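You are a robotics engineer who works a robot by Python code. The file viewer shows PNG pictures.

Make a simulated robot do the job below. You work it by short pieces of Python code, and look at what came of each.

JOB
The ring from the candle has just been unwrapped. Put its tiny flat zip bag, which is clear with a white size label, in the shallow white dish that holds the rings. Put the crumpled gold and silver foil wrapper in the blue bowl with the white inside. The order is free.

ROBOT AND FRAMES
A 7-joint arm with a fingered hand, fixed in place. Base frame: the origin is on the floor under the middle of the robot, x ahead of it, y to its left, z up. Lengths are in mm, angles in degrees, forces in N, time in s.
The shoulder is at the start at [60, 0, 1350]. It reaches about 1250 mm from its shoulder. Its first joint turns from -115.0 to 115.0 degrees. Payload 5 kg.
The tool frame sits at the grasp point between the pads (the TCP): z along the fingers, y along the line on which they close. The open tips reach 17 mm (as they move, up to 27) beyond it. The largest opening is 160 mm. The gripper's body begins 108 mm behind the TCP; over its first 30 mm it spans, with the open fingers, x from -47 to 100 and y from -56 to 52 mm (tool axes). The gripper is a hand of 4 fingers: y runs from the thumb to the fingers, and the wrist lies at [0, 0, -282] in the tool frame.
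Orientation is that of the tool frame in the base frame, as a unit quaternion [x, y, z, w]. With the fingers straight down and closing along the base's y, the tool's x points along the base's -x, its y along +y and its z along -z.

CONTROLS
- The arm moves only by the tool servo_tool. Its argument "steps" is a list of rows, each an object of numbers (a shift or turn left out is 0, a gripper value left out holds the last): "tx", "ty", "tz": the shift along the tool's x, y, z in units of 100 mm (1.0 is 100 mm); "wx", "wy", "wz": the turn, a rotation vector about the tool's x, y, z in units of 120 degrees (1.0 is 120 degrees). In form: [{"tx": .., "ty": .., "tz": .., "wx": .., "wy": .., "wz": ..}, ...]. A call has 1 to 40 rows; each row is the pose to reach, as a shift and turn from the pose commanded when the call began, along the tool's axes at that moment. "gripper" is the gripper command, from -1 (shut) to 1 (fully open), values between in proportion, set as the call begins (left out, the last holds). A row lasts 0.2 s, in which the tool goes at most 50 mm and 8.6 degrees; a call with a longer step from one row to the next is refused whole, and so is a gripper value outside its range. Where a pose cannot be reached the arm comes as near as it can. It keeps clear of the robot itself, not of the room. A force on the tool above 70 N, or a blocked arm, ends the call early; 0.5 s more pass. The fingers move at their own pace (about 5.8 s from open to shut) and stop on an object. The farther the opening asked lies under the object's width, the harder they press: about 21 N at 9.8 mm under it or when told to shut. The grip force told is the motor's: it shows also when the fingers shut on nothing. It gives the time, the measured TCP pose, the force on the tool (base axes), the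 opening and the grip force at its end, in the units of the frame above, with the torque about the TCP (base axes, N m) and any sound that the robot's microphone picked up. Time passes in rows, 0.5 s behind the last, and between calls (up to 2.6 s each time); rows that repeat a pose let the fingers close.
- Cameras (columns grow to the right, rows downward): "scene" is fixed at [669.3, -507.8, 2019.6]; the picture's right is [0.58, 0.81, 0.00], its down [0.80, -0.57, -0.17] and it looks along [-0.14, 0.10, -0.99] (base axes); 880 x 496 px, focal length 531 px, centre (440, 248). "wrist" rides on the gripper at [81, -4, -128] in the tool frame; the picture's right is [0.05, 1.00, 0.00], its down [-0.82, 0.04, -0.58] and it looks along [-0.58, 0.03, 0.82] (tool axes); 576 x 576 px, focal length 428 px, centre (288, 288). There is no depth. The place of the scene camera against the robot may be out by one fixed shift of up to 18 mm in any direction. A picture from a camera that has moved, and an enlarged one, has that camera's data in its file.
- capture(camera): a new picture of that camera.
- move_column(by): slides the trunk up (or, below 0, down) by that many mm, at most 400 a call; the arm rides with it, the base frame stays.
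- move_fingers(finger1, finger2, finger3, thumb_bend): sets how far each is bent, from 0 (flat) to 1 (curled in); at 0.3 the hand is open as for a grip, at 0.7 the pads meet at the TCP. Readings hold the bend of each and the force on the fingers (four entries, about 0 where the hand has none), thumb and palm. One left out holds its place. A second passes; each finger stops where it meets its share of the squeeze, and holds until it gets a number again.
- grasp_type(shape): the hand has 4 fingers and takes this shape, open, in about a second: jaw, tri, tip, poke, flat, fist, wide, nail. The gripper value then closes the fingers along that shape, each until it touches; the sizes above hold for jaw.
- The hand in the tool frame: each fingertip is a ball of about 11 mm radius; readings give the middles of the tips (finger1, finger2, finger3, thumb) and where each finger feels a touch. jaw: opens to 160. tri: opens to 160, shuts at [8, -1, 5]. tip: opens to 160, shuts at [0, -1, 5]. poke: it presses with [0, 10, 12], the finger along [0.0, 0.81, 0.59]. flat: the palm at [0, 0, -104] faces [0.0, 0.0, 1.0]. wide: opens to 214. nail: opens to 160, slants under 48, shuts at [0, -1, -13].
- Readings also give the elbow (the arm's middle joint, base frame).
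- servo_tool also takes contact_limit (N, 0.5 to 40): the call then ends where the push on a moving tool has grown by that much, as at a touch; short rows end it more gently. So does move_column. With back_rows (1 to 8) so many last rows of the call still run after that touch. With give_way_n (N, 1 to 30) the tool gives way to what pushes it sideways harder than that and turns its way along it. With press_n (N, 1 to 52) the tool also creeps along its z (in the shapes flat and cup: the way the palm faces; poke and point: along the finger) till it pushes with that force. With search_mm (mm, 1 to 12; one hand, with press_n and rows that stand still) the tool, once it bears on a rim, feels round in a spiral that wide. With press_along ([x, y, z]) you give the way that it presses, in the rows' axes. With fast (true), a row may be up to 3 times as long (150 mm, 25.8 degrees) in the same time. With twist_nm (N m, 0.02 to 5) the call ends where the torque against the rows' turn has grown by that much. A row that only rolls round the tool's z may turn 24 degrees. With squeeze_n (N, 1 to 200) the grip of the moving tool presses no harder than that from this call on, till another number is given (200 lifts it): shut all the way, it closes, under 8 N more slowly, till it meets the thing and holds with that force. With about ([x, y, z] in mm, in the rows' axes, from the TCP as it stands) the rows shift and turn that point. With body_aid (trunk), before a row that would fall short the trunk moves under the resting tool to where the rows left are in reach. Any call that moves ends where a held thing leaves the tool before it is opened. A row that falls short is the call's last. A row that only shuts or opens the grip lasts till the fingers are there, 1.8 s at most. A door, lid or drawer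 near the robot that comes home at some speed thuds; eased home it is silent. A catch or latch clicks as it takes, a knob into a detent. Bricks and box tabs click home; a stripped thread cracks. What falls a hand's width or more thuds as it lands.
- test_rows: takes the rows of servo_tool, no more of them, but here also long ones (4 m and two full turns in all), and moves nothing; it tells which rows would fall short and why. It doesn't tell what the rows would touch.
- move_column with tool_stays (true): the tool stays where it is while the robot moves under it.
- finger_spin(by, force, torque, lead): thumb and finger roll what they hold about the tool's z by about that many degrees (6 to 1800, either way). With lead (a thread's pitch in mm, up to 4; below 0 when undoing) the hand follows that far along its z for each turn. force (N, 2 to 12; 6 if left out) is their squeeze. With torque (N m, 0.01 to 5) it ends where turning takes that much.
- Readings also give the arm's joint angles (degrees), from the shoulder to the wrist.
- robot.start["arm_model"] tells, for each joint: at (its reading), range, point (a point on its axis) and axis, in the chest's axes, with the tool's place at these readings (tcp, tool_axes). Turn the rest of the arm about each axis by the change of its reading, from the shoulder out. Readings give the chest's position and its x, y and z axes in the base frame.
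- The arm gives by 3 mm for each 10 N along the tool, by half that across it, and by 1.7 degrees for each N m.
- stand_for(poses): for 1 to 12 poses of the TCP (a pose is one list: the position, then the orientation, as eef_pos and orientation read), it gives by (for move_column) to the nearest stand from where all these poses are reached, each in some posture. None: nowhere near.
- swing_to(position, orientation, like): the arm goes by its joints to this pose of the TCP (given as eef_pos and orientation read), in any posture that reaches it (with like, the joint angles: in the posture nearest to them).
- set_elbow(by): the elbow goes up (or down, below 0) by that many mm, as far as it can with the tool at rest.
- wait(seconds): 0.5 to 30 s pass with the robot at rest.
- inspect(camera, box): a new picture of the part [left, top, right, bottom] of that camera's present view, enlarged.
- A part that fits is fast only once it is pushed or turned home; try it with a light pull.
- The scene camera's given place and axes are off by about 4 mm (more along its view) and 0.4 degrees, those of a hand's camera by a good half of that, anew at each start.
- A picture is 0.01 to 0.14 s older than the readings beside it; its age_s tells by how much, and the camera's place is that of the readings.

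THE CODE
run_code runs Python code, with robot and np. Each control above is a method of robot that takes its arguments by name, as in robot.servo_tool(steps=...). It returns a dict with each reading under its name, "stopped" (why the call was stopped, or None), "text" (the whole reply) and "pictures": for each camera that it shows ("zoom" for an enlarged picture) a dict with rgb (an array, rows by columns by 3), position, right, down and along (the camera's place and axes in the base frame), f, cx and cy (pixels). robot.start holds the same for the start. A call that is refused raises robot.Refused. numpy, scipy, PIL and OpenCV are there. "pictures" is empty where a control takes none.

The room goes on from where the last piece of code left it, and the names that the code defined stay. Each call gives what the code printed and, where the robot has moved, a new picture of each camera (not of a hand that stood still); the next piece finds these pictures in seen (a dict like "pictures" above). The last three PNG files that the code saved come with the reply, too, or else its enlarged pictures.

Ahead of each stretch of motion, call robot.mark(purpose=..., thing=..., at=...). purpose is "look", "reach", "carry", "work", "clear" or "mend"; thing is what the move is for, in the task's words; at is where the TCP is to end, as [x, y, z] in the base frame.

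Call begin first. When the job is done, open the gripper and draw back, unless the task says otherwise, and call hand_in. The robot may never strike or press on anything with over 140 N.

Request:
begin()

```text
The code runs in /workdir/runs/start0.
time: 0.0
eef_pos: [150.8, -658.7, 1191.4]
orientation: [0.0, 1.0, 0.0, 0.0]
force: [1.0, 0.4, 0.4]
wrist_torque: [-0.01, -0.02, -0.01]
opening: 160.1
finger_force: 0.0
shape: jaw
bend: [0.3, 0.3, 0.3, 0.3]
finger forces: [0.1, 0.0, 0.0, 0.1, 0.0, 0.1]
fingertips: [[29.9, 90.4, 7.0], [-0.1, 89.5, 6.8], [-30.1, 89.6, 7.0], [0.1, -91.6, 3.5]]
joint angles: [42.6, 45.3, -57.2, 101.4, 44.2, 58.9, 153.3]
elbow: [312.1, -278.7, 1684.2]
trunk travel left (down, up): [-705.0, 285.0]
chest position: [0.2, 0.1, 1349.8]
chest axes: [[1.0, 0.0, 0.0], [0.0, 1.0, 0.0002], [0.0, -0.0002, 1.0]]
at 0 s; pictures: scene, wrist
```

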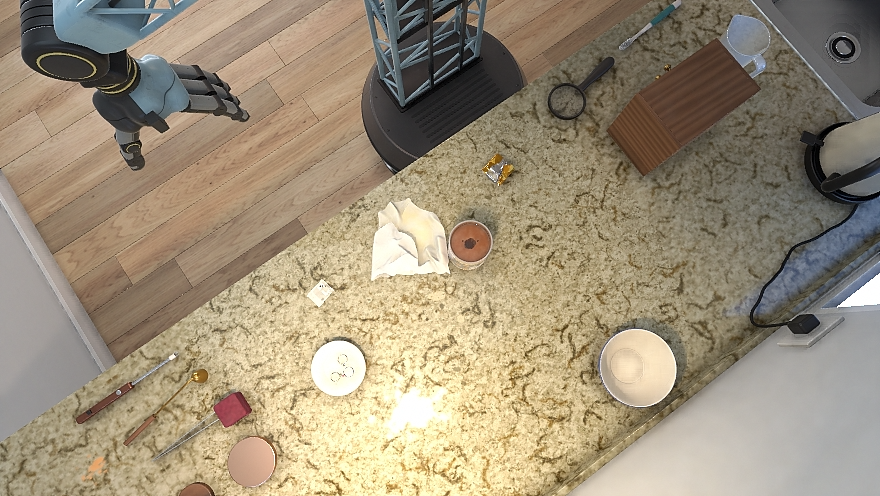

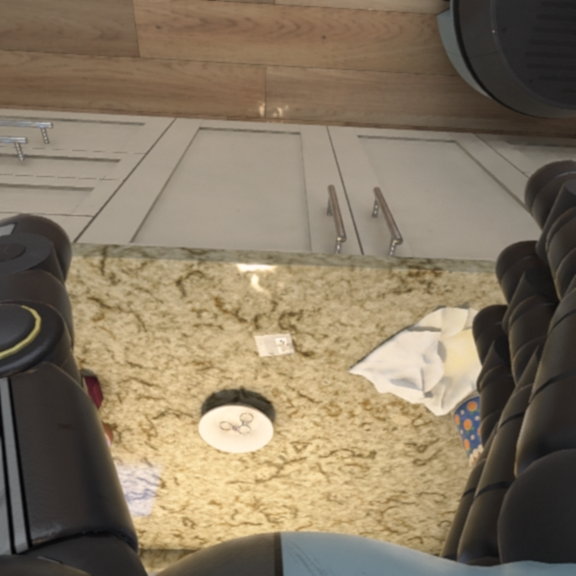

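```python
import numpy as np, json
from PIL import Image
print({k:v for k,v in robot.start.items() if k not in('pictures',)})
for k,p in robot.start['pictures'].items():
    print(k,{a:b for a,b in p.items() if a!='rgb'})
def zoom(cam,box,name):
    r=robot.inspect(camera=cam,box=box)
    p=r['pictures']['zoom']
    Image.fromarray(p['rgb']).save(name)
    print(name,p['rgb'].shape,{a:b for a,b in p.items() if a!='rgb'})
    return p
z1=zoom('scene',[290,263,350,323],'z1.png')
z2=zoom('scene',[468,140,528,200],'z2.png')
z3=zoom('wrist',[235,305,315,385],'z3.png')
```

```text
{'stopped': None, 'text': 'time: 0.0\neef_pos: [150.8, -658.7, 1191.4]\norientation: [0.0, 1.0, 0.0, 0.0]\nforce: [1.0, 0.4, 0.4]\nwrist_torque: [-0.01, -0.02, -0.01]\nopening: 160.1\nfinger_force: 0.0\nshape: jaw\nbend: [0.3, 0.3, 0.3, 0.3]\nfinger forces: [0.1, 0.0, 0.0, 0.1, 0.0, 0.1]\nfingertips: [[29.9, 90.4, 7.0], [-0.1, 89.5, 6.8], [-30.1, 89.6, 7.0], [0.1, -91.6, 3.5]]\njoint angles: [42.6, 45.3, -57.2, 101.4, 44.2, 58.9, 153.3]\nelbow: [312.1, -278.7, 1684.2]\ntrunk travel left (down, up): [-705.0, 285.0]\nchest position: [0.2, 0.1, 1349.8]\nchest axes: [[1.0, 0.0, 0.0], [0.0, 1.0, 0.0002], [0.0, -0.0002, 1.0]]', 'time': 0.0, 'eef_pos': [150.8, -658.7, 1191.4], 'orientation': [0.0, 1.0, 0.0, 0.0], 'force': [1.0, 0.4, 0.4], 'wrist_torque': [-0.01, -0.02, -0.01], 'opening': 160.1, 'finger_force': 0.0, 'shape': 'jaw', 'bend': [0.3, 0.3, 0.3, 0.3], 'finger forces': [0.1, 0.0, 0.0, 0.1, 0.0, 0.1], 'fingertips': [[29.9, 90.4, 7.0], [-0.1, 89.5, 6.8], [-30.1, 89.6, 7.0], [0.1, -91.6, 3.5]], 'joint angles': [42.6, 45.3, -57.2, 101.4, 44.2, 58.9, 153.3], 'elbow': [312.1, -278.7, 1684.2], 'trunk travel left (down, up)': [-705.0, 285.0], 'chest position': [0.2, 0.1, 1349.8], 'chest axes': [[1.0, 0.0,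 0.0], [0.0, 1.0, 0.0002], [0.0, -0.0002, 1.0]], 'arm_model': {'at': [42.55, 45.25, -57.17, 101.39, 44.22, 58.92, 153.31], 'range': [[-112.0, 112.0], [-18.0, 155.0], [-147.0, 147.0], [2.0, 147.0], [-164.0, 164.0], [-115.0, 115.0], [-172.0, 172.0]], 'point': [[60.0, 0.2, -99.9], [60.0, 0.3, 0.1], [138.3, -71.6, 105.5], [308.7, -277.3, 334.9], [271.7, -418.0, 285.3], [151.1, -657.7, 123.6], [151.2, -657.7, 53.6]], 'axis': [[0.0, -0.0002, -1.0], [0.6762, 0.7367, -0.0001], [0.5232, -0.4801, 0.7041], [0.8024, -0.0008, -0.5968], [-0.3847, -0.7651, -0.5163], [0.8932, -0.4496, 0.0007], [0.0006, -0.0003, -1.0]], 'slides': [False, False, False, False, False, False, False], 'tcp': [151.3, -657.8, -158.2], 'tool_axes': [[-1.0, 0.0005, -0.0006], [0.0005, 1.0, -0.0003], [0.0006, -0.0003, -1.0]]}}
scene {'position': array([ 669.3, -507.8, 2019.6]), 'right': array([0.5798, 0.8147, 0.    ]), 'down': array([ 0.8029, -0.5714, -0.1698]), 'along': array([-0.1384,  0.0985, -0.9855]), 'f': 531.2, 'cx': 440.0, 'cy': 248.0, 'age_s': 0.02}
wrist {'position': array([  71.1, -662.3, 1319.5]), 'right': array([-5.040e-02,  9.987e-01, -7.000e-04]), 'down': array([0.8145, 0.0415, 0.5787]), 'along': array([ 0.578 ,  0.0285, -0.8156]), 'f': 428.3, 'cx': 288.0, 'cy': 288.0, 'age_s': 0.033}
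z1.png (496, 880, 3) {'position': array([ 669.3, -507.8, 2019.6]), 'right': array([0.5798, 0.8147, 0.    ]), 'down': array([ 0.8029, -0.5714, -0.1698]), 'along': array([-0.1384,  0.0985, -0.9855]), 'f': 4390.9, 'cx': 1432.0, 'cy': -124.0, 'age_s': 0.02}
z2.png (496, 880, 3) {'position': array([ 669.3, -507.8, 2019.6]), 'right': array([0.5798, 0.8147, 0.    ]), 'down': array([ 0.8029, -0.5714, -0.1698]), 'along': array([-0.1384,  0.0985, -0.9855]), 'f': 4390.9, 'cx': -39.5, 'cy': 892.8, 'age_s': 0.02}
z3.png (576, 576, 3) {'position': array([  71.1, -662.3, 1319.5]), 'right': array([-5.040e-02,  9.987e-01, -7.000e-04]), 'down': array([0.8145, 0.0415, 0.5787]), 'along': array([ 0.578 ,  0.0285, -0.8156]), 'f': 3083.9, 'cx': 381.6, 'cy': -122.4, 'age_s': 0.033}
at 0 s; pictures: z1.png, z2.png, z3.png
```

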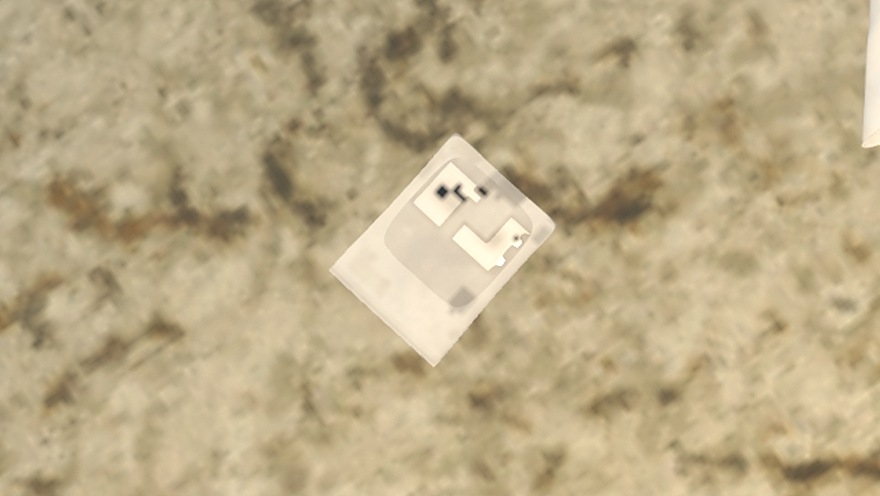

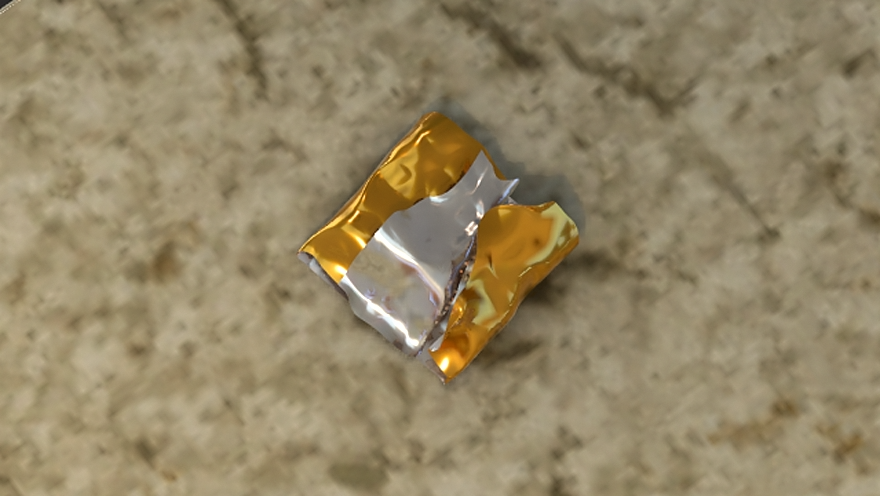

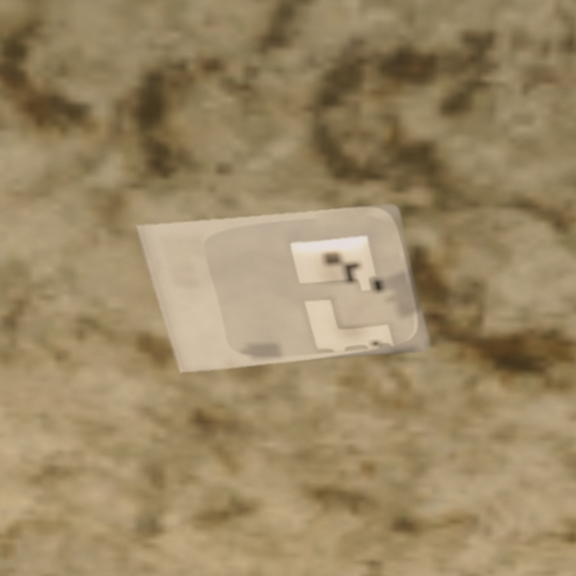

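```python
def ray(p,u,v):
    d=p['along']+p['right']*(u-p['cx'])/p['f']+p['down']*(v-p['cy'])/p['f']
    return np.array(p['position'],float),d/np.linalg.norm(d)
def tri(*rays):
    A=np.zeros((3,3));b=np.zeros(3)
    for o,d in rays:
        M=np.eye(3)-np.outer(d,d);A+=M;b+=M@o
    x=np.linalg.solve(A,b)
    return x,[np.linalg.norm(np.cross(x-o,d)) for o,d in rays]
def onz(p,u,v,z):
    o,d=ray(p,u,v);return o+d*(z-o[2])/d[2]
def proj(p,X):
    d=np.array(X)-p['position'];a=d@p['along']
    return np.array([p['cx']+p['f']*(d@p['right'])/a,p['cy']+p['f']*(d@p['down'])/a])
np.set_printoptions(precision=2,suppress=True)
pairs=[((329,270),(138,226)),((434,367),(181,373)),((557,227),(429,349)),((455,131),(398,204))]
for a,b in pairs: print(tri(ray(z1,*a),ray(z3,*b)))
z4=zoom('scene',[299,328,379,408],'z1.png')
z5=zoom('scene',[578,310,698,430],'z2.png')
z6=zoom('wrist',[187,370,287,470],'z3.png')
```

```text
(array([ 435.16, -684.41,  913.68]), [np.float64(2.620338295195571), np.float64(2.6203382951954897)])
(array([ 470.8 , -676.36,  913.31]), [np.float64(2.7124928216656707), np.float64(2.7124928216657107)])
(array([ 460.04, -631.64,  915.79]), [np.float64(2.849995003557435), np.float64(2.849995003557326)])
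(array([ 425.03, -639.11,  916.66]), [np.float64(2.8369707123033923), np.float64(2.836970712303174)])
z1.png (496, 880, 3) {'position': array([ 669.3, -507.8, 2019.6]), 'right': array([0.58, 0.81, 0.  ]), 'down': array([ 0.8 , -0.57, -0.17]), 'along': array([-0.14,  0.1 , -0.99]), 'f': 3293.2, 'cx': 1066.2, 'cy': -496.0, 'age_s': 0.02}
z2.png (496, 880, 3) {'position': array([ 669.3, -507.8, 2019.6]), 'right': array([0.58, 0.81, 0.  ]), 'down': array([ 0.8 , -0.57, -0.17]), 'along': array([-0.14,  0.1 , -0.99]), 'f': 2195.4, 'cx': -378.4, 'cy': -256.3, 'age_s': 0.02}
z3.png (576, 576, 3) {'position': array([  71.1, -662.3, 1319.5]), 'right': array([-0.05,  1.  , -0.  ]), 'down': array([0.81, 0.04, 0.58]), 'along': array([ 0.58,  0.03, -0.82]), 'f': 2467.1, 'cx': 581.8, 'cy': -472.3, 'age_s': 0.033}
at 0 s; pictures: z1.png, z2.png, z3.png
```

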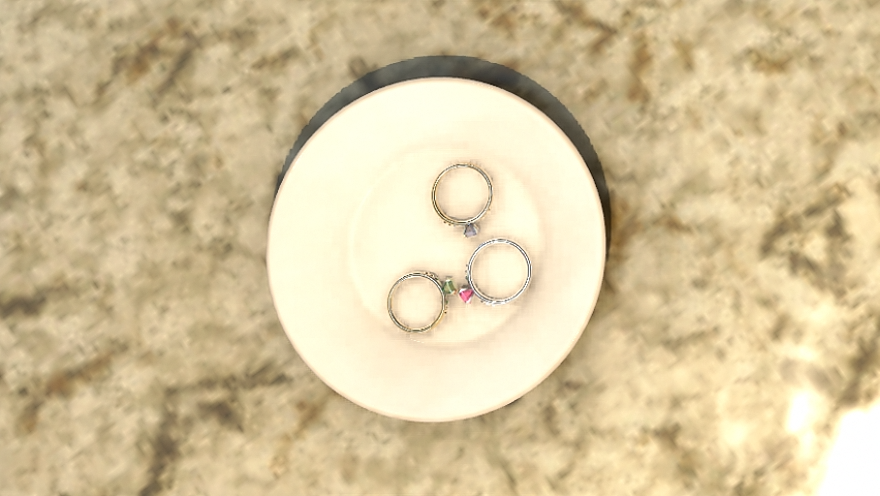

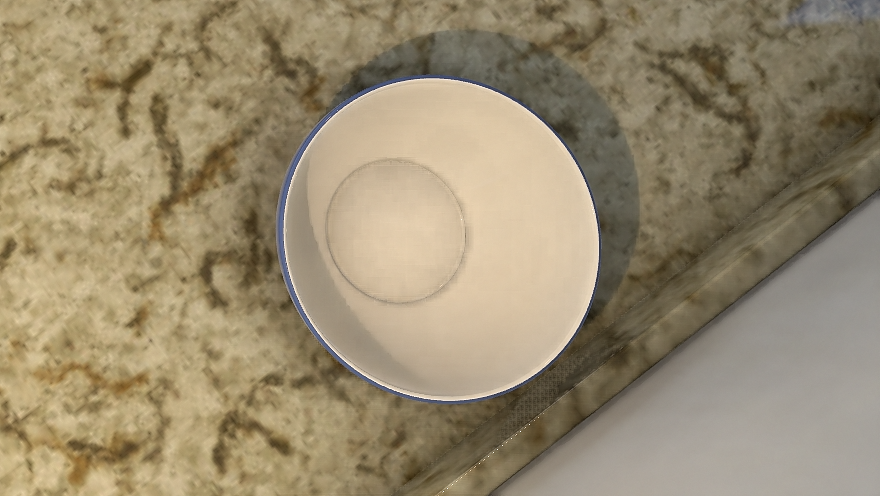

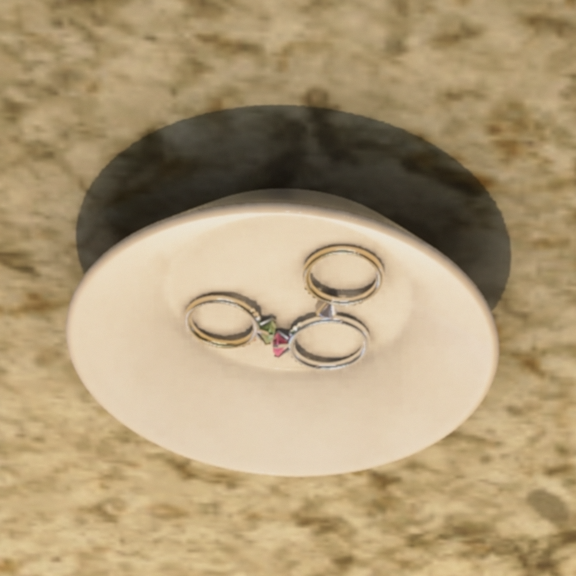

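```python
for a,b in [((466,294),(281,343)),((447,286),(267,327)),((471,230),(326,311)),((416,302),(222,320)),((462,193),(343,273)),((499,271),(329,341))]:
    print(tri(ray(z4,*a),ray(z6,*b)))
from scipy.optimize import least_squares
def fitcirc(obs,x0):
    def res(x):
        r=[]
        for p,pts in obs:
            for u,v in pts:
                r.append(np.linalg.norm(onz(p,u,v,x[2])[:2]-x[:2])-x[3])
        return r
    s=least_squares(res,x0);return s.x,np.abs(s.fun).max()
print('dish',fitcirc([(z4,[(267,250),(437,77),(606,245),(437,423)]),(z6,[(67,330),(285,203),(499,350),(290,476)])],[580,-720,935,55]))
for z in (920,930):
    print('foil',[onz(z2,*a,z) for a in [(298,254),(434,111),(580,238),(446,383)]])
for z in (914,920):print('bowl bottom',onz(z5,396,231,z),onz(z5,466,231,z))
for z in (970,980,990,1000):print('bowl rim',onz(z5,441,239,z),np.linalg.norm(onz(z5,441,76,z)-onz(z5,441,403,z)))
sc=robot.start['pictures']['scene']
print('edge',onz(sc,0,441,914),onz(sc,395,174,914),onz(sc,650,2,914))
print('back',onz(sc,545,494,914),onz(sc,880,230,914))
print('candle',onz(sc,470,243,1000),'tissue',onz(sc,371,280,914))
z7=zoom('scene',[360,130,560,300],'z1.png')
z8=zoom('scene',[580,0,880,230],'z2.png')
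z9=zoom('scene',[40,330,300,496],'z3.png')
```

```text
(array([ 614.31, -710.49,  921.58]), [np.float64(2.5066240380345857), np.float64(2.506624038034307)])
(array([ 608.58, -714.1 ,  921.1 ]), [np.float64(2.409456636835216), np.float64(2.409456636835495)])
(array([ 598.47, -698.12,  923.1 ]), [np.float64(2.9998012512900556), np.float64(2.999801251289814)])
(array([ 606.9 , -725.42,  920.62]), [np.float64(2.613556766779855), np.float64(2.61355676677978)])
(array([ 586.75, -694.19,  920.37]), [np.float64(2.7714133825440133), np.float64(2.77141338254401)])
(array([ 614.44, -698.06,  920.38]), [np.float64(2.6680354656286878), np.float64(2.668035465628524)])
dish (array([ 597.68, -707.98,  935.13,   54.35]), np.float64(3.2153000679778003))
foil [array([ 428.23, -228.26,  920.  ]), array([ 417.4 , -176.18,  920.  ]), array([ 467.36, -165.78,  920.  ]), array([ 478.58, -217.56,  920.  ])]
foil [array([ 430.42, -230.81,  930.  ]), array([ 419.69, -179.2 ,  930.  ]), array([ 469.2 , -168.89,  930.  ]), array([ 480.31, -220.2 ,  930.  ])]
bowl bottom [ 933.31 -227.89  914.  ] [ 953.29 -199.82  914.  ]
bowl bottom [ 931.88 -229.41  920.  ] [ 951.75 -201.49  920.  ]
bowl rim [ 934.97 -227.24  970.  ] 149.46318644337813
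bowl rim [ 932.44 -229.92  980.  ] 148.03918504814774
bowl rim [ 929.91 -232.59  990.  ] 146.6151836529174
bowl rim [ 927.38 -235.26 1000.  ] 145.19118225768707
edge [  324.13 -1335.46   914.  ] [ 325.19 -382.41  914.  ] [326.71 327.55 914.  ]
back [1030.89 -513.08  914.  ] [1024.37  386.71  914.  ]
candle [ 551.98 -352.47 1000.  ] tissue [ 485.71 -554.15  914.  ]
z1.png (496, 880, 3) {'position': array([ 669.3, -507.8, 2019.6]), 'right': array([0.58, 0.81, 0.  ]), 'down': array([ 0.8 , -0.57, -0.17]), 'along': array([-0.14,  0.1 , -0.99]), 'f': 1549.7, 'cx': 381.6, 'cy': 344.3, 'age_s': 0.02}
z2.png (496, 880, 3) {'position': array([ 669.3, -507.8, 2019.6]), 'right': array([0.58, 0.81, 0.  ]), 'down': array([ 0.8 , -0.57, -0.17]), 'along': array([-0.14,  0.1 , -0.99]), 'f': 1145.4, 'cx': -68.9, 'cy': 534.8, 'age_s': 0.02}
z3.png (496, 880, 3) {'position': array([ 669.3, -507.8, 2019.6]), 'right': array([0.58, 0.81, 0.  ]), 'down': array([ 0.8 , -0.57, -0.17]), 'along': array([-0.14,  0.1 , -0.99]), 'f': 1587.1, 'cx': 1246.7, 'cy': -245.0, 'age_s': 0.02}
at 0 s; pictures: z1.png, z2.png, z3.png
```

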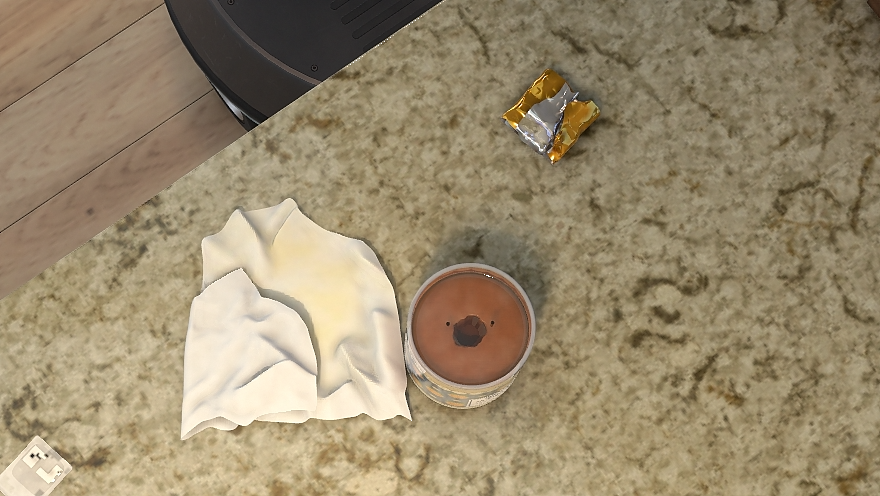

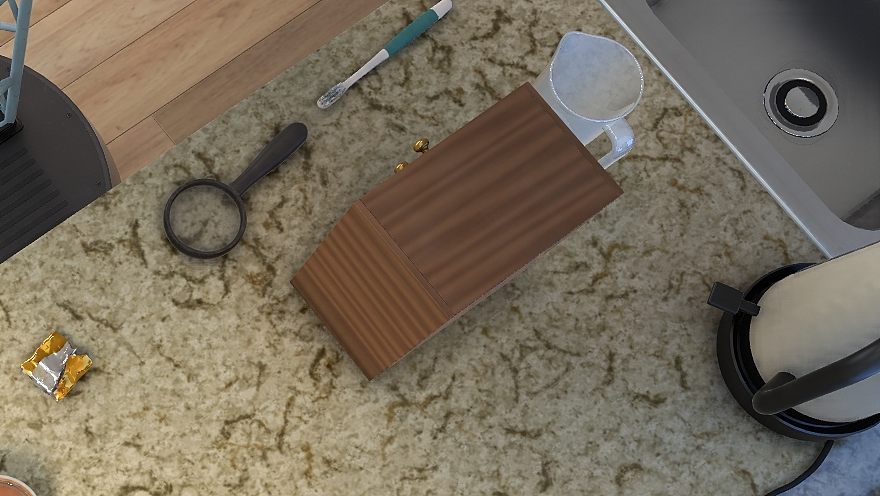

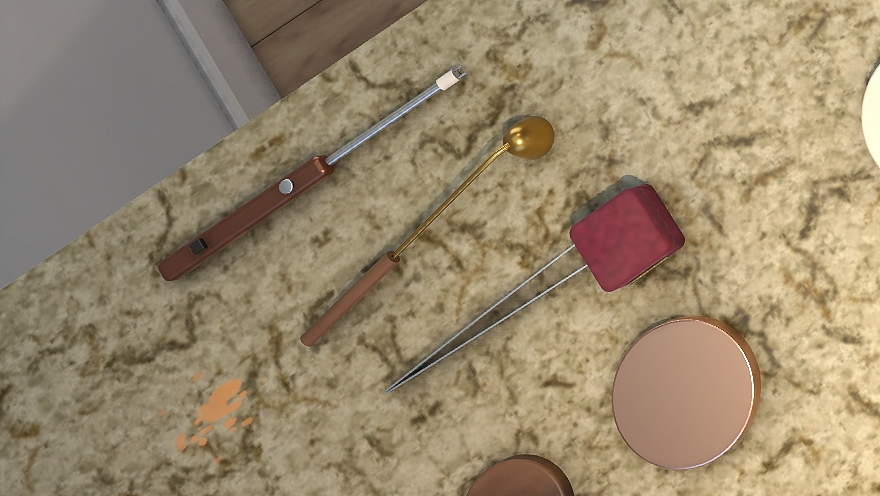

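```python
from scipy.spatial.transform import Rotation as Rot, Slerp
from scipy.interpolate import CubicSpline, PchipInterpolator
def Rdown(yaw):  # yaw = direction of tool y in base
    a=np.radians(yaw);y=np.array([np.cos(a),np.sin(a),0]);z=np.array([0,0,-1.]);x=np.cross(y,z)
    return Rot.from_matrix(np.c_[x,y,z])
last=robot.start
cmdP=np.array(last['eef_pos'],float);cmdR=Rot.from_quat(last['orientation'])
def rows_from(poses,P0=None,R0=None):
    P0=cmdP if P0 is None else P0;R0=cmdR if R0 is None else R0
    out=[]
    for P,R in poses:
        t=R0.inv().apply(np.array(P)-P0)/100;w=np.degrees((R0.inv()*R).as_rotvec())/120
        out.append(dict(tx=float(t[0]),ty=float(t[1]),tz=float(t[2]),wx=float(w[0]),wy=float(w[1]),wz=float(w[2])))
    return out
def bez(ctrl,R1,n,R0=None,rs=(0,1)):
    R0=cmdR if R0 is None else R0
    ctrl=np.array(ctrl,float)
    from math import comb
    k=len(ctrl)-1
    ts=np.linspace(0,1,400)
    pts=sum(comb(k,i)*((1-ts)**(k-i)*ts**i)[:,None]*ctrl[i] for i in range(k+1))
    L=np.r_[0,np.cumsum(np.linalg.norm(np.diff(pts,axis=0),axis=1))]
    sl=Slerp([0,1],Rot.concatenate([R0,R1]))
    v=np.minimum(1,np.minimum(np.arange(1,n+1),np.arange(n,0,-1))/max(1,min(4,n/2)));s=np.cumsum(v)/v.sum()
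    return [(np.array([np.interp(q*L[-1],L,pts[:,j]) for j in range(3)]),sl(float(np.clip((q-rs[0])/(rs[1]-rs[0]),0,1)))) for q in s]
def go(poses,**kw):
    global cmdP,cmdR,last
    r=robot.servo_tool(steps=rows_from(poses),**kw);last=r
    if r['stopped'] or 'press_n' in kw:
        cmdP=np.array(r['eef_pos'],float);cmdR=Rot.from_quat(r['orientation'])
    else: cmdP,cmdR=np.array(poses[-1][0],float),poses[-1][1]
    print(r['text']);return r
def gv(mm):return -1+2*mm/160
for yaw in (192.5,12.5):
    ps=bez([cmdP,[400,-658,1150],[448,-658,985]],Rdown(yaw),18)
    print(yaw,robot.test_rows(steps=rows_from(ps))['text'])
q=list(Rdown(192.5).as_quat())
for P in ([448,-658,914],[598,-708,930],[449,-198,920],[932,-230,960]):
    print(P,robot.stand_for(poses=[P+q])['text'])
```

```text
192.5 every row is in reach
fingertips at the last pose, as now bent (base frame): [[367.0, -706.0, 979.0], [361.0, -677.0, 979.0], [354.0, -648.0, 979.0], [539.0, -638.0, 982.0]]
12.5 would fall short: row 7, 8, 9, 10, 11, 12, 13, 14, 15, 16, 17, 18 (row 7: joint 7 at its end (1 is at the shoulder); short by 12.0 mm and 2.0 degrees; another posture of the arm reaches the last pose; with body_aid the robot looks for a place from which the rows are in reach)
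fingertips at the last pose, as now bent (base frame): [[530.0, -609.0, 979.0], [537.0, -638.0, 979.0], [543.0, -667.0, 979.0], [359.0, -677.0, 982.0]]
[448, -658, 914] by: -100.0
[598, -708, 930] by: -100.0
[449, -198, 920] by: 0.0
[932, -230, 960] by: 0.0
at 0 s; pictures: scene, wrist
```

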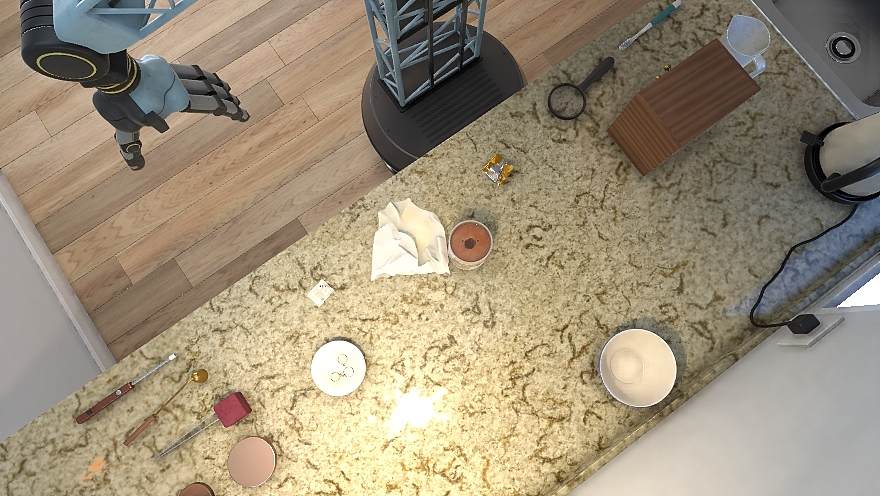

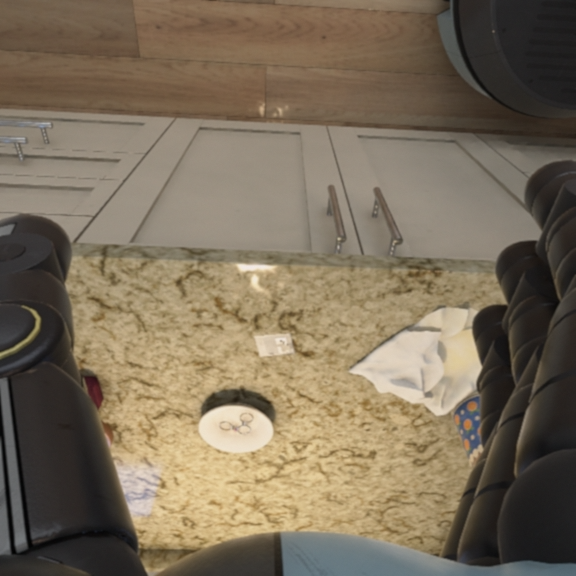

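```python
R1=Rdown(192.5)
route=[([448,-658,985],R1),([448,-658,905],R1),([448,-658,970],R1),([598,-708,970],R1),([598,-708,920],R1),([598,-708,1080],R1),([449,-198,1080],R1),([449,-198,910],R1),([449,-198,1050],R1),([932,-230,1050],R1),([932,-230,940],R1)]
print(robot.test_rows(steps=rows_from(route))['text'])
print(robot.stand_for(poses=[list(P)+q for P,_ in route])['text'])
```

```text
every row is in reach
fingertips at the last pose, as now bent (base frame): [[852.0, -279.0, 934.0], [845.0, -249.0, 934.0], [839.0, -220.0, 934.0], [1023.0, -210.0, 937.0]]
by: 0.0
at 0 s; pictures: scene, wrist
```

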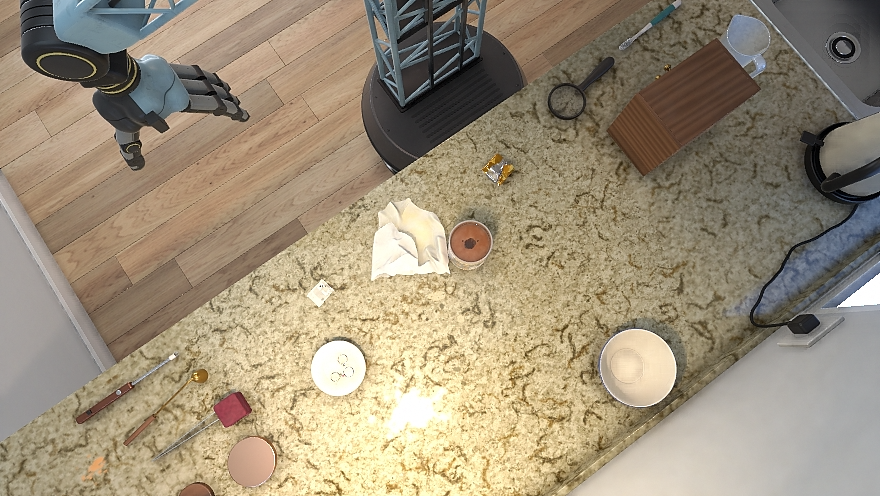

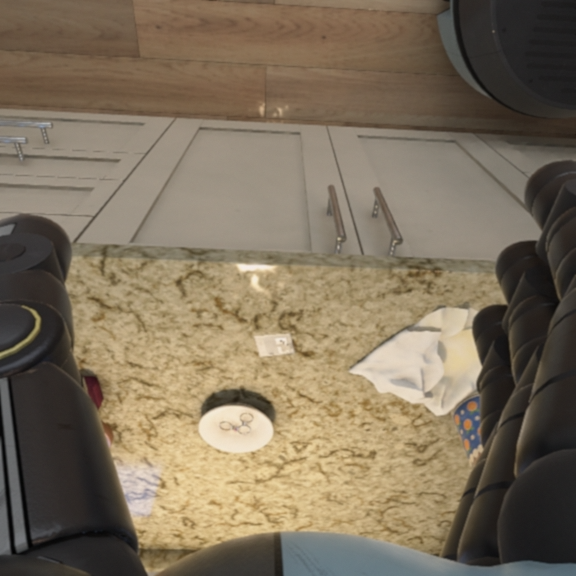

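```python
robot.mark(purpose='reach',thing='tiny flat zip bag',at=[448,-658,970])
r=robot.grasp_type(shape='nail');print(r['fingertips'])
ps=bez([cmdP,[420,-658,1130],[448,-658,970]],R1,20,rs=(0,0.95))
r=go(ps,gripper=gv(46))
```

```text
[[29.6, 123.5, -14.5], [-0.1, 89.5, 6.8], [-29.8, 123.0, -14.6], [0.3, -93.4, 4.4]]
time: 5.4
eef_pos: [448.5, -658.8, 970.0]
orientation: [0.78, -0.626, 0.001, -0.001]
force: [0.8, -0.3, 0.2]
wrist_torque: [-0.06, -0.02, -0.02]
opening: 47.6
finger_force: 0.1
shape: nail
bend: [0.02, 0.62, 0.02, 0.47]
finger forces: [0.1, 0.0, 0.1, 0.0, 0.0, 0.0]
fingertips: [[30.5, 124.7, -15.3], [0.0, 33.7, -11.3], [-30.5, 124.3, -14.5], [-0.3, -34.6, -13.9]]
joint angles: [43.3, 60.3, -25.4, 84.3, 33.3, 43.1, 85.3]
elbow: [378.2, -322.4, 1563.8]
joints allow a turn about the tool's z of: [100.0, -320.0]
trunk travel left (down, up): [-705.0, 285.0]
chest position: [0.4, -0.0, 1349.8]
chest axes: [[1.0, 0.0, -0.0002], [0.0, 1.0, 0.0003], [0.0002, -0.0003, 1.0]]
at 5 s; pictures: scene, wrist
```

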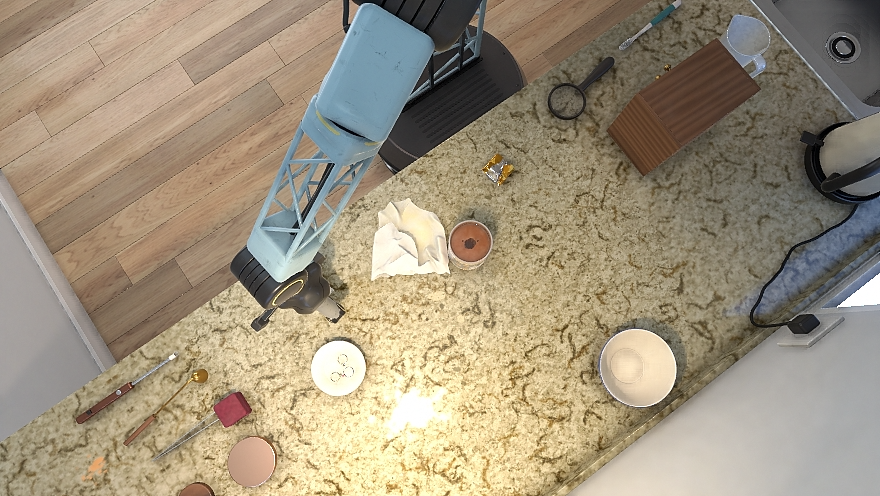

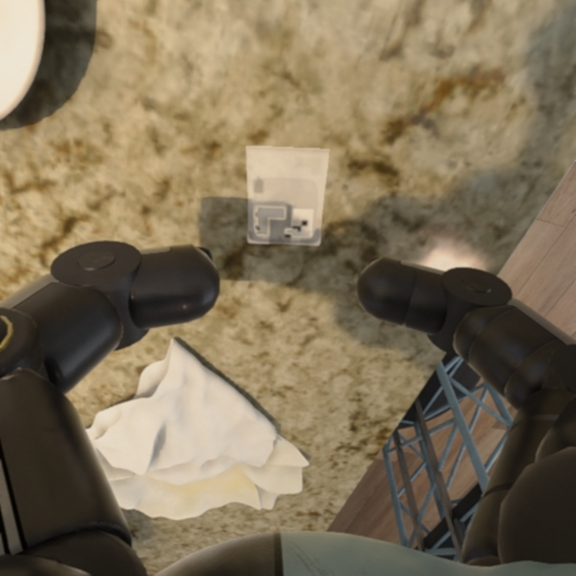

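```python
w1=zoom('wrist',[222,130,352,260],'z1.png')
w2=zoom('wrist',[160,140,420,400],'z2.png')
```

```text
z1.png (576, 576, 3) {'position': array([ 468.4, -736.2, 1097.3]), 'right': array([-0.96, -0.26, -0.  ]), 'down': array([-0.22,  0.79,  0.58]), 'along': array([-0.15,  0.56, -0.82]), 'f': 1897.8, 'cx': 292.4, 'cy': 700.1, 'age_s': 0.039}
z2.png (576, 576, 3) {'position': array([ 468.4, -736.2, 1097.3]), 'right': array([-0.96, -0.26, -0.  ]), 'down': array([-0.22,  0.79,  0.58]), 'along': array([-0.15,  0.56, -0.82]), 'f': 948.9, 'cx': 283.6, 'cy': 327.9, 'age_s': 0.039}
at 5 s; pictures: z1.png, z2.png
```

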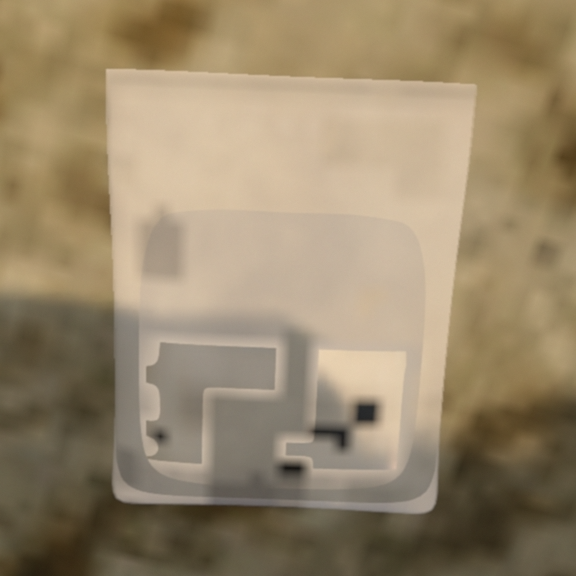

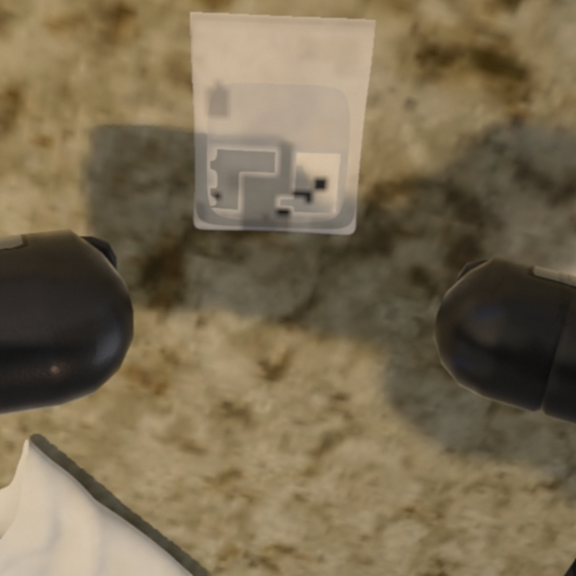

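```python
c3=[(138,226),(181,373),(429,349),(398,204)]
c1=[(477,85),(106,69),(113,503),(436,514)]
cs=[a for a,b in pairs]
Xs=[]
for a,b,c in zip(c3,c1,cs):
    X,e=tri(ray(z3,*a),ray(w1,*b));Xs.append(X);print(X,np.array(e),tri(ray(z1,*c),ray(w1,*b))[0])
print(tri(ray(z3,332,259),ray(w1,366,412)),tri(ray(z3,377,285),ray(w1,291,469)))
for z in (908,911,914):
    C=np.array([onz(w1,*b,z) for b in c1]);print(z,C.mean(0),[round(np.linalg.norm(C[i]-C[(i+1)%4]),1) for i in range(4)],[round(np.degrees(np.arctan2(*(C[(i+1)%4]-C[i])[1::-1])),1) for i in range(4)])
Rm=Rot.from_quat(last['orientation']);Pm=np.array(last['eef_pos'])
for t in last['fingertips']:print(proj(w2,Pm+Rm.apply(t)))
# nails in tool frame (assuming x=0)
for uv in [(108,245),(116,262),(464,266),(458,276)]:
    o,d=ray(w2,*uv);o=Rm.inv().apply(o-Pm);d=Rm.inv().apply(d);print(o+d*(-o[0]/d[0]))
```

```text
[ 436.07 -686.2   913.76] [0.89 0.89] [ 434.15 -683.04  905.89]
[ 470.83 -678.31  914.39] [0.79 0.79] [ 470.37 -674.86  907.24]
[ 460.17 -633.79  917.09] [0.88 0.88] [ 459.56 -629.42  911.48]
[ 426.05 -641.34  916.72] [0.64 0.64] [ 423.92 -637.04  910.  ]
(array([ 437.32, -652.25,  919.04]), [np.float64(0.6832030324733154), np.float64(0.6832030324732253)]) (array([ 443.03, -643.99,  919.23]), [np.float64(0.8353453581253387), np.float64(0.8353453581252859)])
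908 [ 447.7  -655.72  908.  ] [np.float64(36.8), np.float64(49.1), np.float64(36.9), np.float64(48.9)] [np.float64(12.9), np.float64(103.0), np.float64(-166.8), np.float64(-76.9)]
911 [ 448.03 -657.    911.  ] [np.float64(36.3), np.float64(48.3), np.float64(36.3), np.float64(48.2)] [np.float64(12.9), np.float64(103.0), np.float64(-166.8), np.float64(-76.9)]
914 [ 448.36 -658.28  914.  ] [np.float64(35.7), np.float64(47.6), np.float64(35.7), np.float64(47.4)] [np.float64(12.9), np.float64(103.0), np.float64(-166.8), np.float64(-76.9)]
[1242.53  178.19]
[501.38 323.6 ]
[1006.15  504.35]
[ 38.14 316.68]
[  0.   -27.56   6.68]
[  0.   -25.53   1.54]
[ 0.   30.58  4.81]
[ 0.   29.12  1.64]
at 5 s; pictures: none, as the robot has not moved
```

```python
R1=Rdown(193)
G=np.array([447.3,-655.3,921])
robot.mark(purpose='reach',thing='tiny flat zip bag',at=[447.3,-655.3,914])
r=go(bez([cmdP,G+[0,0,20],G],R1,7))
w3=zoom('wrist',[160,140,420,400],'z2.png')
```

```text
time: 7.2
eef_pos: [446.9, -653.8, 921.5]
orientation: [0.782, -0.623, 0.0, -0.001]
force: [-0.4, 0.4, -0.2]
wrist_torque: [-0.01, 0.02, 0.01]
opening: 47.6
finger_force: 0.1
shape: nail
bend: [0.02, 0.62, 0.02, 0.47]
finger forces: [0.1, 0.0, 0.0, 0.0, 0.0, 0.0]
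fingertips: [[30.5, 124.7, -15.3], [0.0, 33.7, -11.3], [-30.5, 124.3, -14.5], [-0.3, -34.6, -13.9]]
joint angles: [44.1, 64.0, -23.8, 83.4, 34.5, 40.1, 84.1]
elbow: [384.3, -337.1, 1533.8]
joints allow a turn about the tool's z of: [100.0, -320.0]
trunk travel left (down, up): [-705.0, 285.0]
chest position: [0.4, -0.0, 1349.8]
chest axes: [[1.0, 0.0, -0.0002], [0.0, 1.0, 0.0003], [0.0002, -0.0003, 1.0]]
z2.png (576, 576, 3) {'position': array([ 469.6, -731.6, 1049.5]), 'right': array([-0.96, -0.27, -0.  ]), 'down': array([-0.22,  0.78,  0.58]), 'along': array([-0.16,  0.56, -0.81]), 'f': 948.9, 'cx': 283.6, 'cy': 327.9, 'age_s': 0.035}
at 7 s; pictures: scene, wrist, z2.png
```

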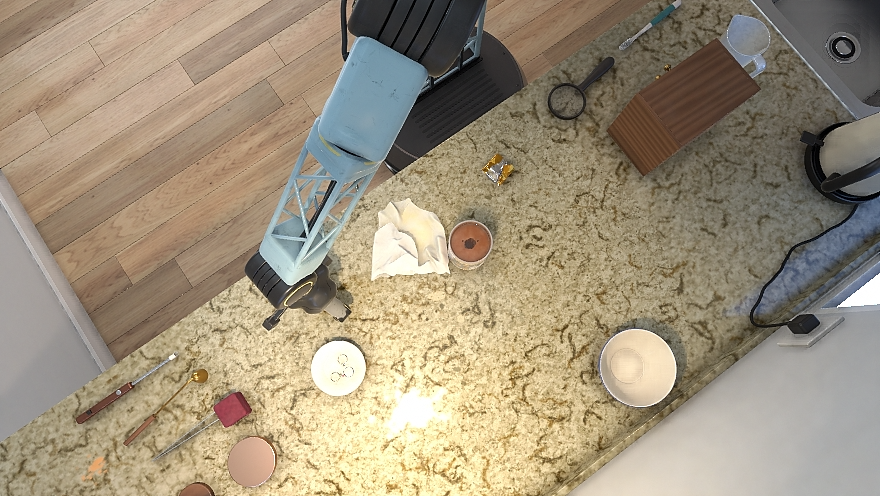

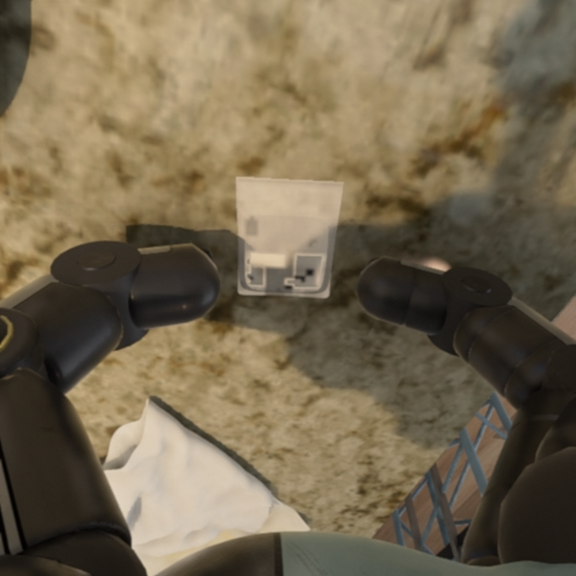

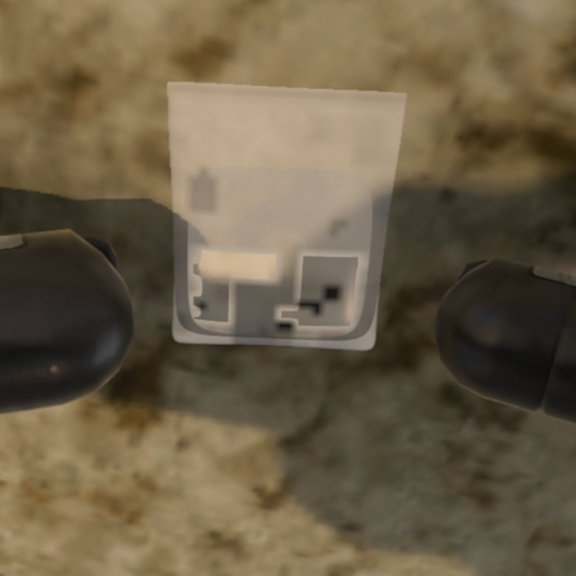

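```python
c4=[(407,94),(167,82),(172,343),(375,351)]
for z in (911,914):print(np.array([onz(w3,*b,z) for b in c4]).mean(0))
r=go([(cmdP,cmdR)]*8,press_n=3)
w4=zoom('wrist',[160,140,420,400],'z2.png')
```

```text
[ 448.88 -655.95  911.  ]
[ 449.33 -657.59  914.  ]
time: 9.0
eef_pos: [447.1, -655.1, 912.5]
orientation: [0.782, -0.623, 0.0, -0.001]
force: [0.9, -0.1, -0.9]
mean force: [0.13, 0.01, -0.12]
wrist_torque: [-0.02, 0.02, 0.0]
opening: 47.6
finger_force: 0.0
shape: nail
bend: [0.02, 0.62, 0.02, 0.47]
finger forces: [0.0, 0.0, 0.0, 0.0, 0.0, 0.1]
fingertips: [[30.5, 124.7, -15.3], [0.0, 33.7, -11.3], [-30.5, 124.3, -14.5], [-0.3, -34.6, -13.9]]
joint angles: [44.4, 64.8, -23.6, 83.0, 34.7, 39.6, 84.0]
elbow: [381.0, -338.6, 1528.0]
joints allow a turn about the tool's z of: [100.0, -320.0]
trunk travel left (down, up): [-705.0, 285.0]
chest position: [0.4, -0.0, 1349.8]
chest axes: [[1.0, 0.0, -0.0001], [0.0, 1.0, 0.0003], [0.0001, -0.0003, 1.0]]
z2.png (576, 576, 3) {'position': array([ 469.5, -733.4, 1039. ]), 'right': array([-0.96, -0.28, -0.  ]), 'down': array([-0.23,  0.78,  0.58]), 'along': array([-0.16,  0.56, -0.82]), 'f': 948.9, 'cx': 283.6, 'cy': 327.9, 'age_s': 0.02}
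at 9 s; pictures: scene, wrist, z2.png
```

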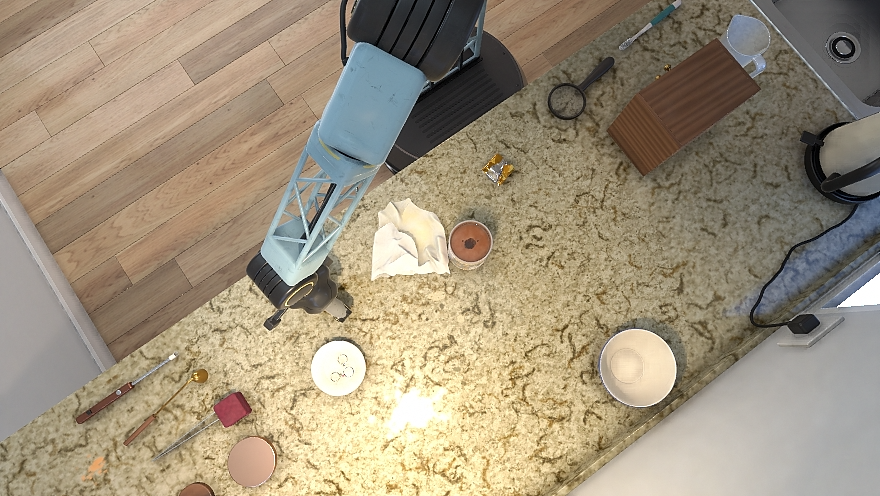

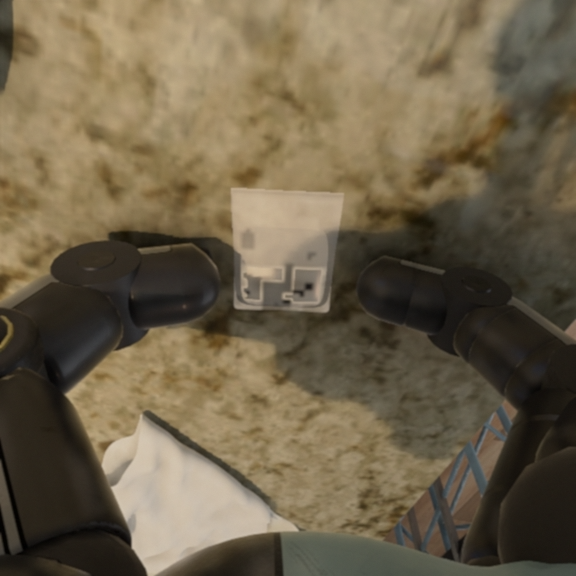

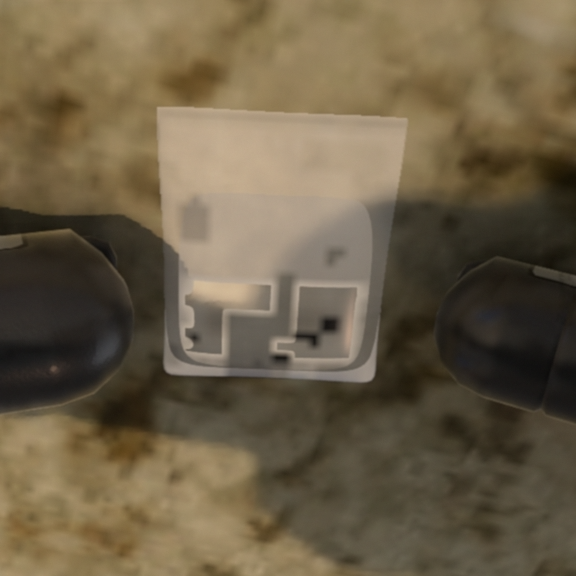

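```python
r=go([(cmdP,cmdR)]*6,press_n=3)
w4=zoom('wrist',[160,140,420,400],'z2.png')
```

```text
time: 10.5
eef_pos: [447.8, -654.4, 907.8]
orientation: [0.782, -0.623, -0.001, -0.001]
force: [-1.1, 0.9, 2.6]
mean force: [0.11, 0.06, 1.36]
wrist_torque: [-0.02, -0.02, -0.01]
opening: 47.7
finger_force: 0.0
shape: nail
bend: [0.02, 0.63, 0.02, 0.47]
finger forces: [0.0, 2.1, 0.0, 0.0, 0.7, 0.0]
fingertips: [[30.5, 124.7, -15.3], [0.5, 32.5, -12.0], [-30.5, 124.3, -14.5], [-0.3, -34.6, -13.9]]
touch: [-, [1.0, 26.3, -0.3], -, [0.0, -35.0, -1.0]]
joint angles: [44.4, 65.1, -23.5, 82.9, 34.8, 39.4, 84.0]
elbow: [382.5, -341.2, 1523.9]
joints allow a turn about the tool's z of: [100.0, -320.0]
trunk travel left (down, up): [-705.0, 285.0]
chest position: [0.2, 0.3, 1349.8]
chest axes: [[1.0, 0.0, 0.0], [0.0, 1.0, 0.0], [0.0, 0.0, 1.0]]
z2.png (576, 576, 3) {'position': array([ 470.1, -733.1, 1036.8]), 'right': array([-0.96, -0.28,  0.  ]), 'down': array([-0.23,  0.78,  0.58]), 'along': array([-0.16,  0.56, -0.82]), 'f': 948.9, 'cx': 283.6, 'cy': 327.9, 'age_s': 0.022}
at 11 s; pictures: scene, wrist, z2.png
```

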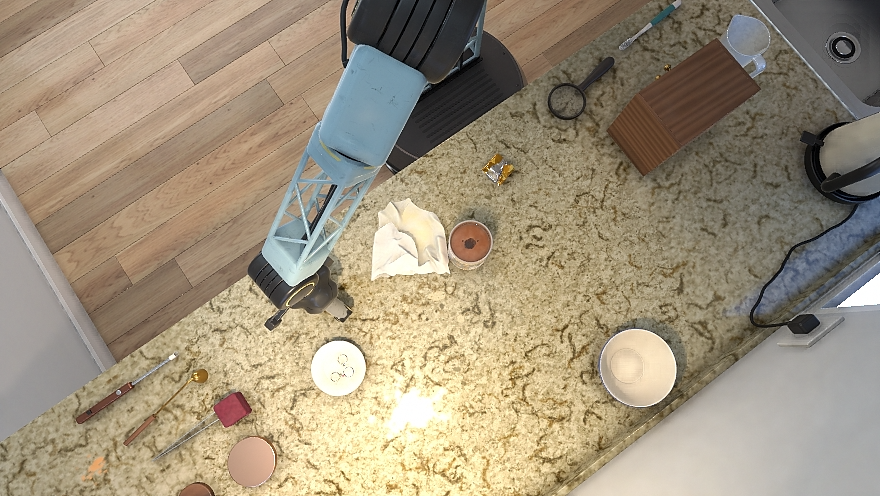

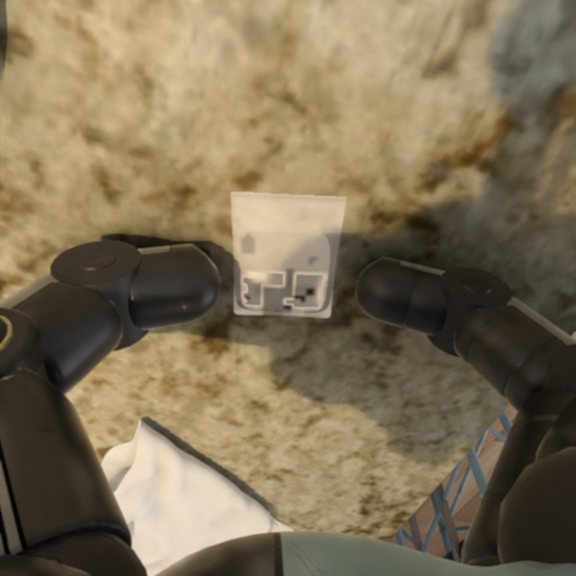

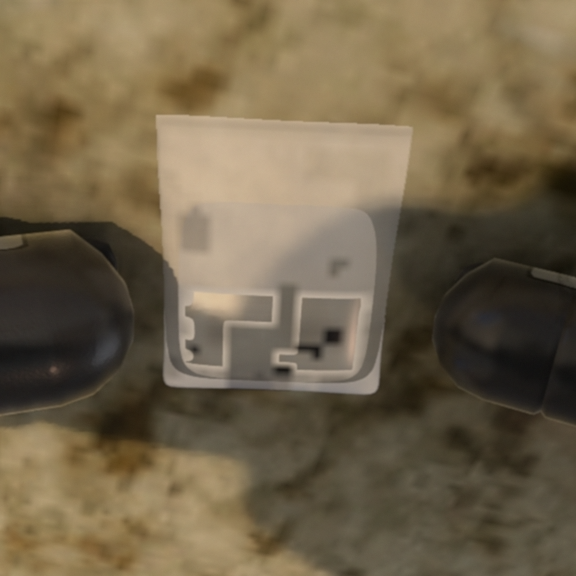

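```python
r=go([(cmdP,cmdR)]*4,press_n=3,squeeze_n=5,gripper=-1)
w4=zoom('wrist',[160,140,420,400],'z2.png')
```

```text
time: 14.3
eef_pos: [443.5, -655.8, 910.3]
orientation: [0.782, -0.623, -0.005, 0.006]
force: [-3.4, -1.1, 5.9]
mean force: [-2.04, -0.08, 4.63]
wrist_torque: [-0.15, 0.61, 0.02]
opening: 0.1
finger_force: 4.7
shape: nail
bend: [0.11, 0.75, 0.12, 0.85]
finger forces: [3.2, 0.0, 2.4, 0.1, 0.0, 0.0]
fingertips: [[30.4, 113.3, -6.2], [-0.2, 8.4, -11.6], [-30.1, 112.7, -5.6], [0.4, -14.9, -13.4]]
touch: [[29.5, 114.6, 2.5], -, [-29.9, 112.5, 2.4], -]
joint angles: [43.7, 65.2, -24.3, 82.8, 34.2, 39.7, 84.8]
elbow: [384.8, -337.3, 1524.7]
joints allow a turn about the tool's z of: [100.0, -320.0]
trunk travel left (down, up): [-705.0, 285.0]
chest position: [-0.1, 0.4, 1349.8]
chest axes: [[1.0, -0.0002, 0.0002], [0.0002, 1.0, 0.0], [-0.0002, 0.0, 1.0]]
z2.png (576, 576, 3) {'position': array([ 468.1, -732.2, 1039.5]), 'right': array([-0.96, -0.28,  0.02]), 'down': array([-0.22,  0.79,  0.58]), 'along': array([-0.17,  0.55, -0.82]), 'f': 948.9, 'cx': 283.6, 'cy': 327.9, 'age_s': 0.043}
at 14 s; pictures: scene, wrist, z2.png
```

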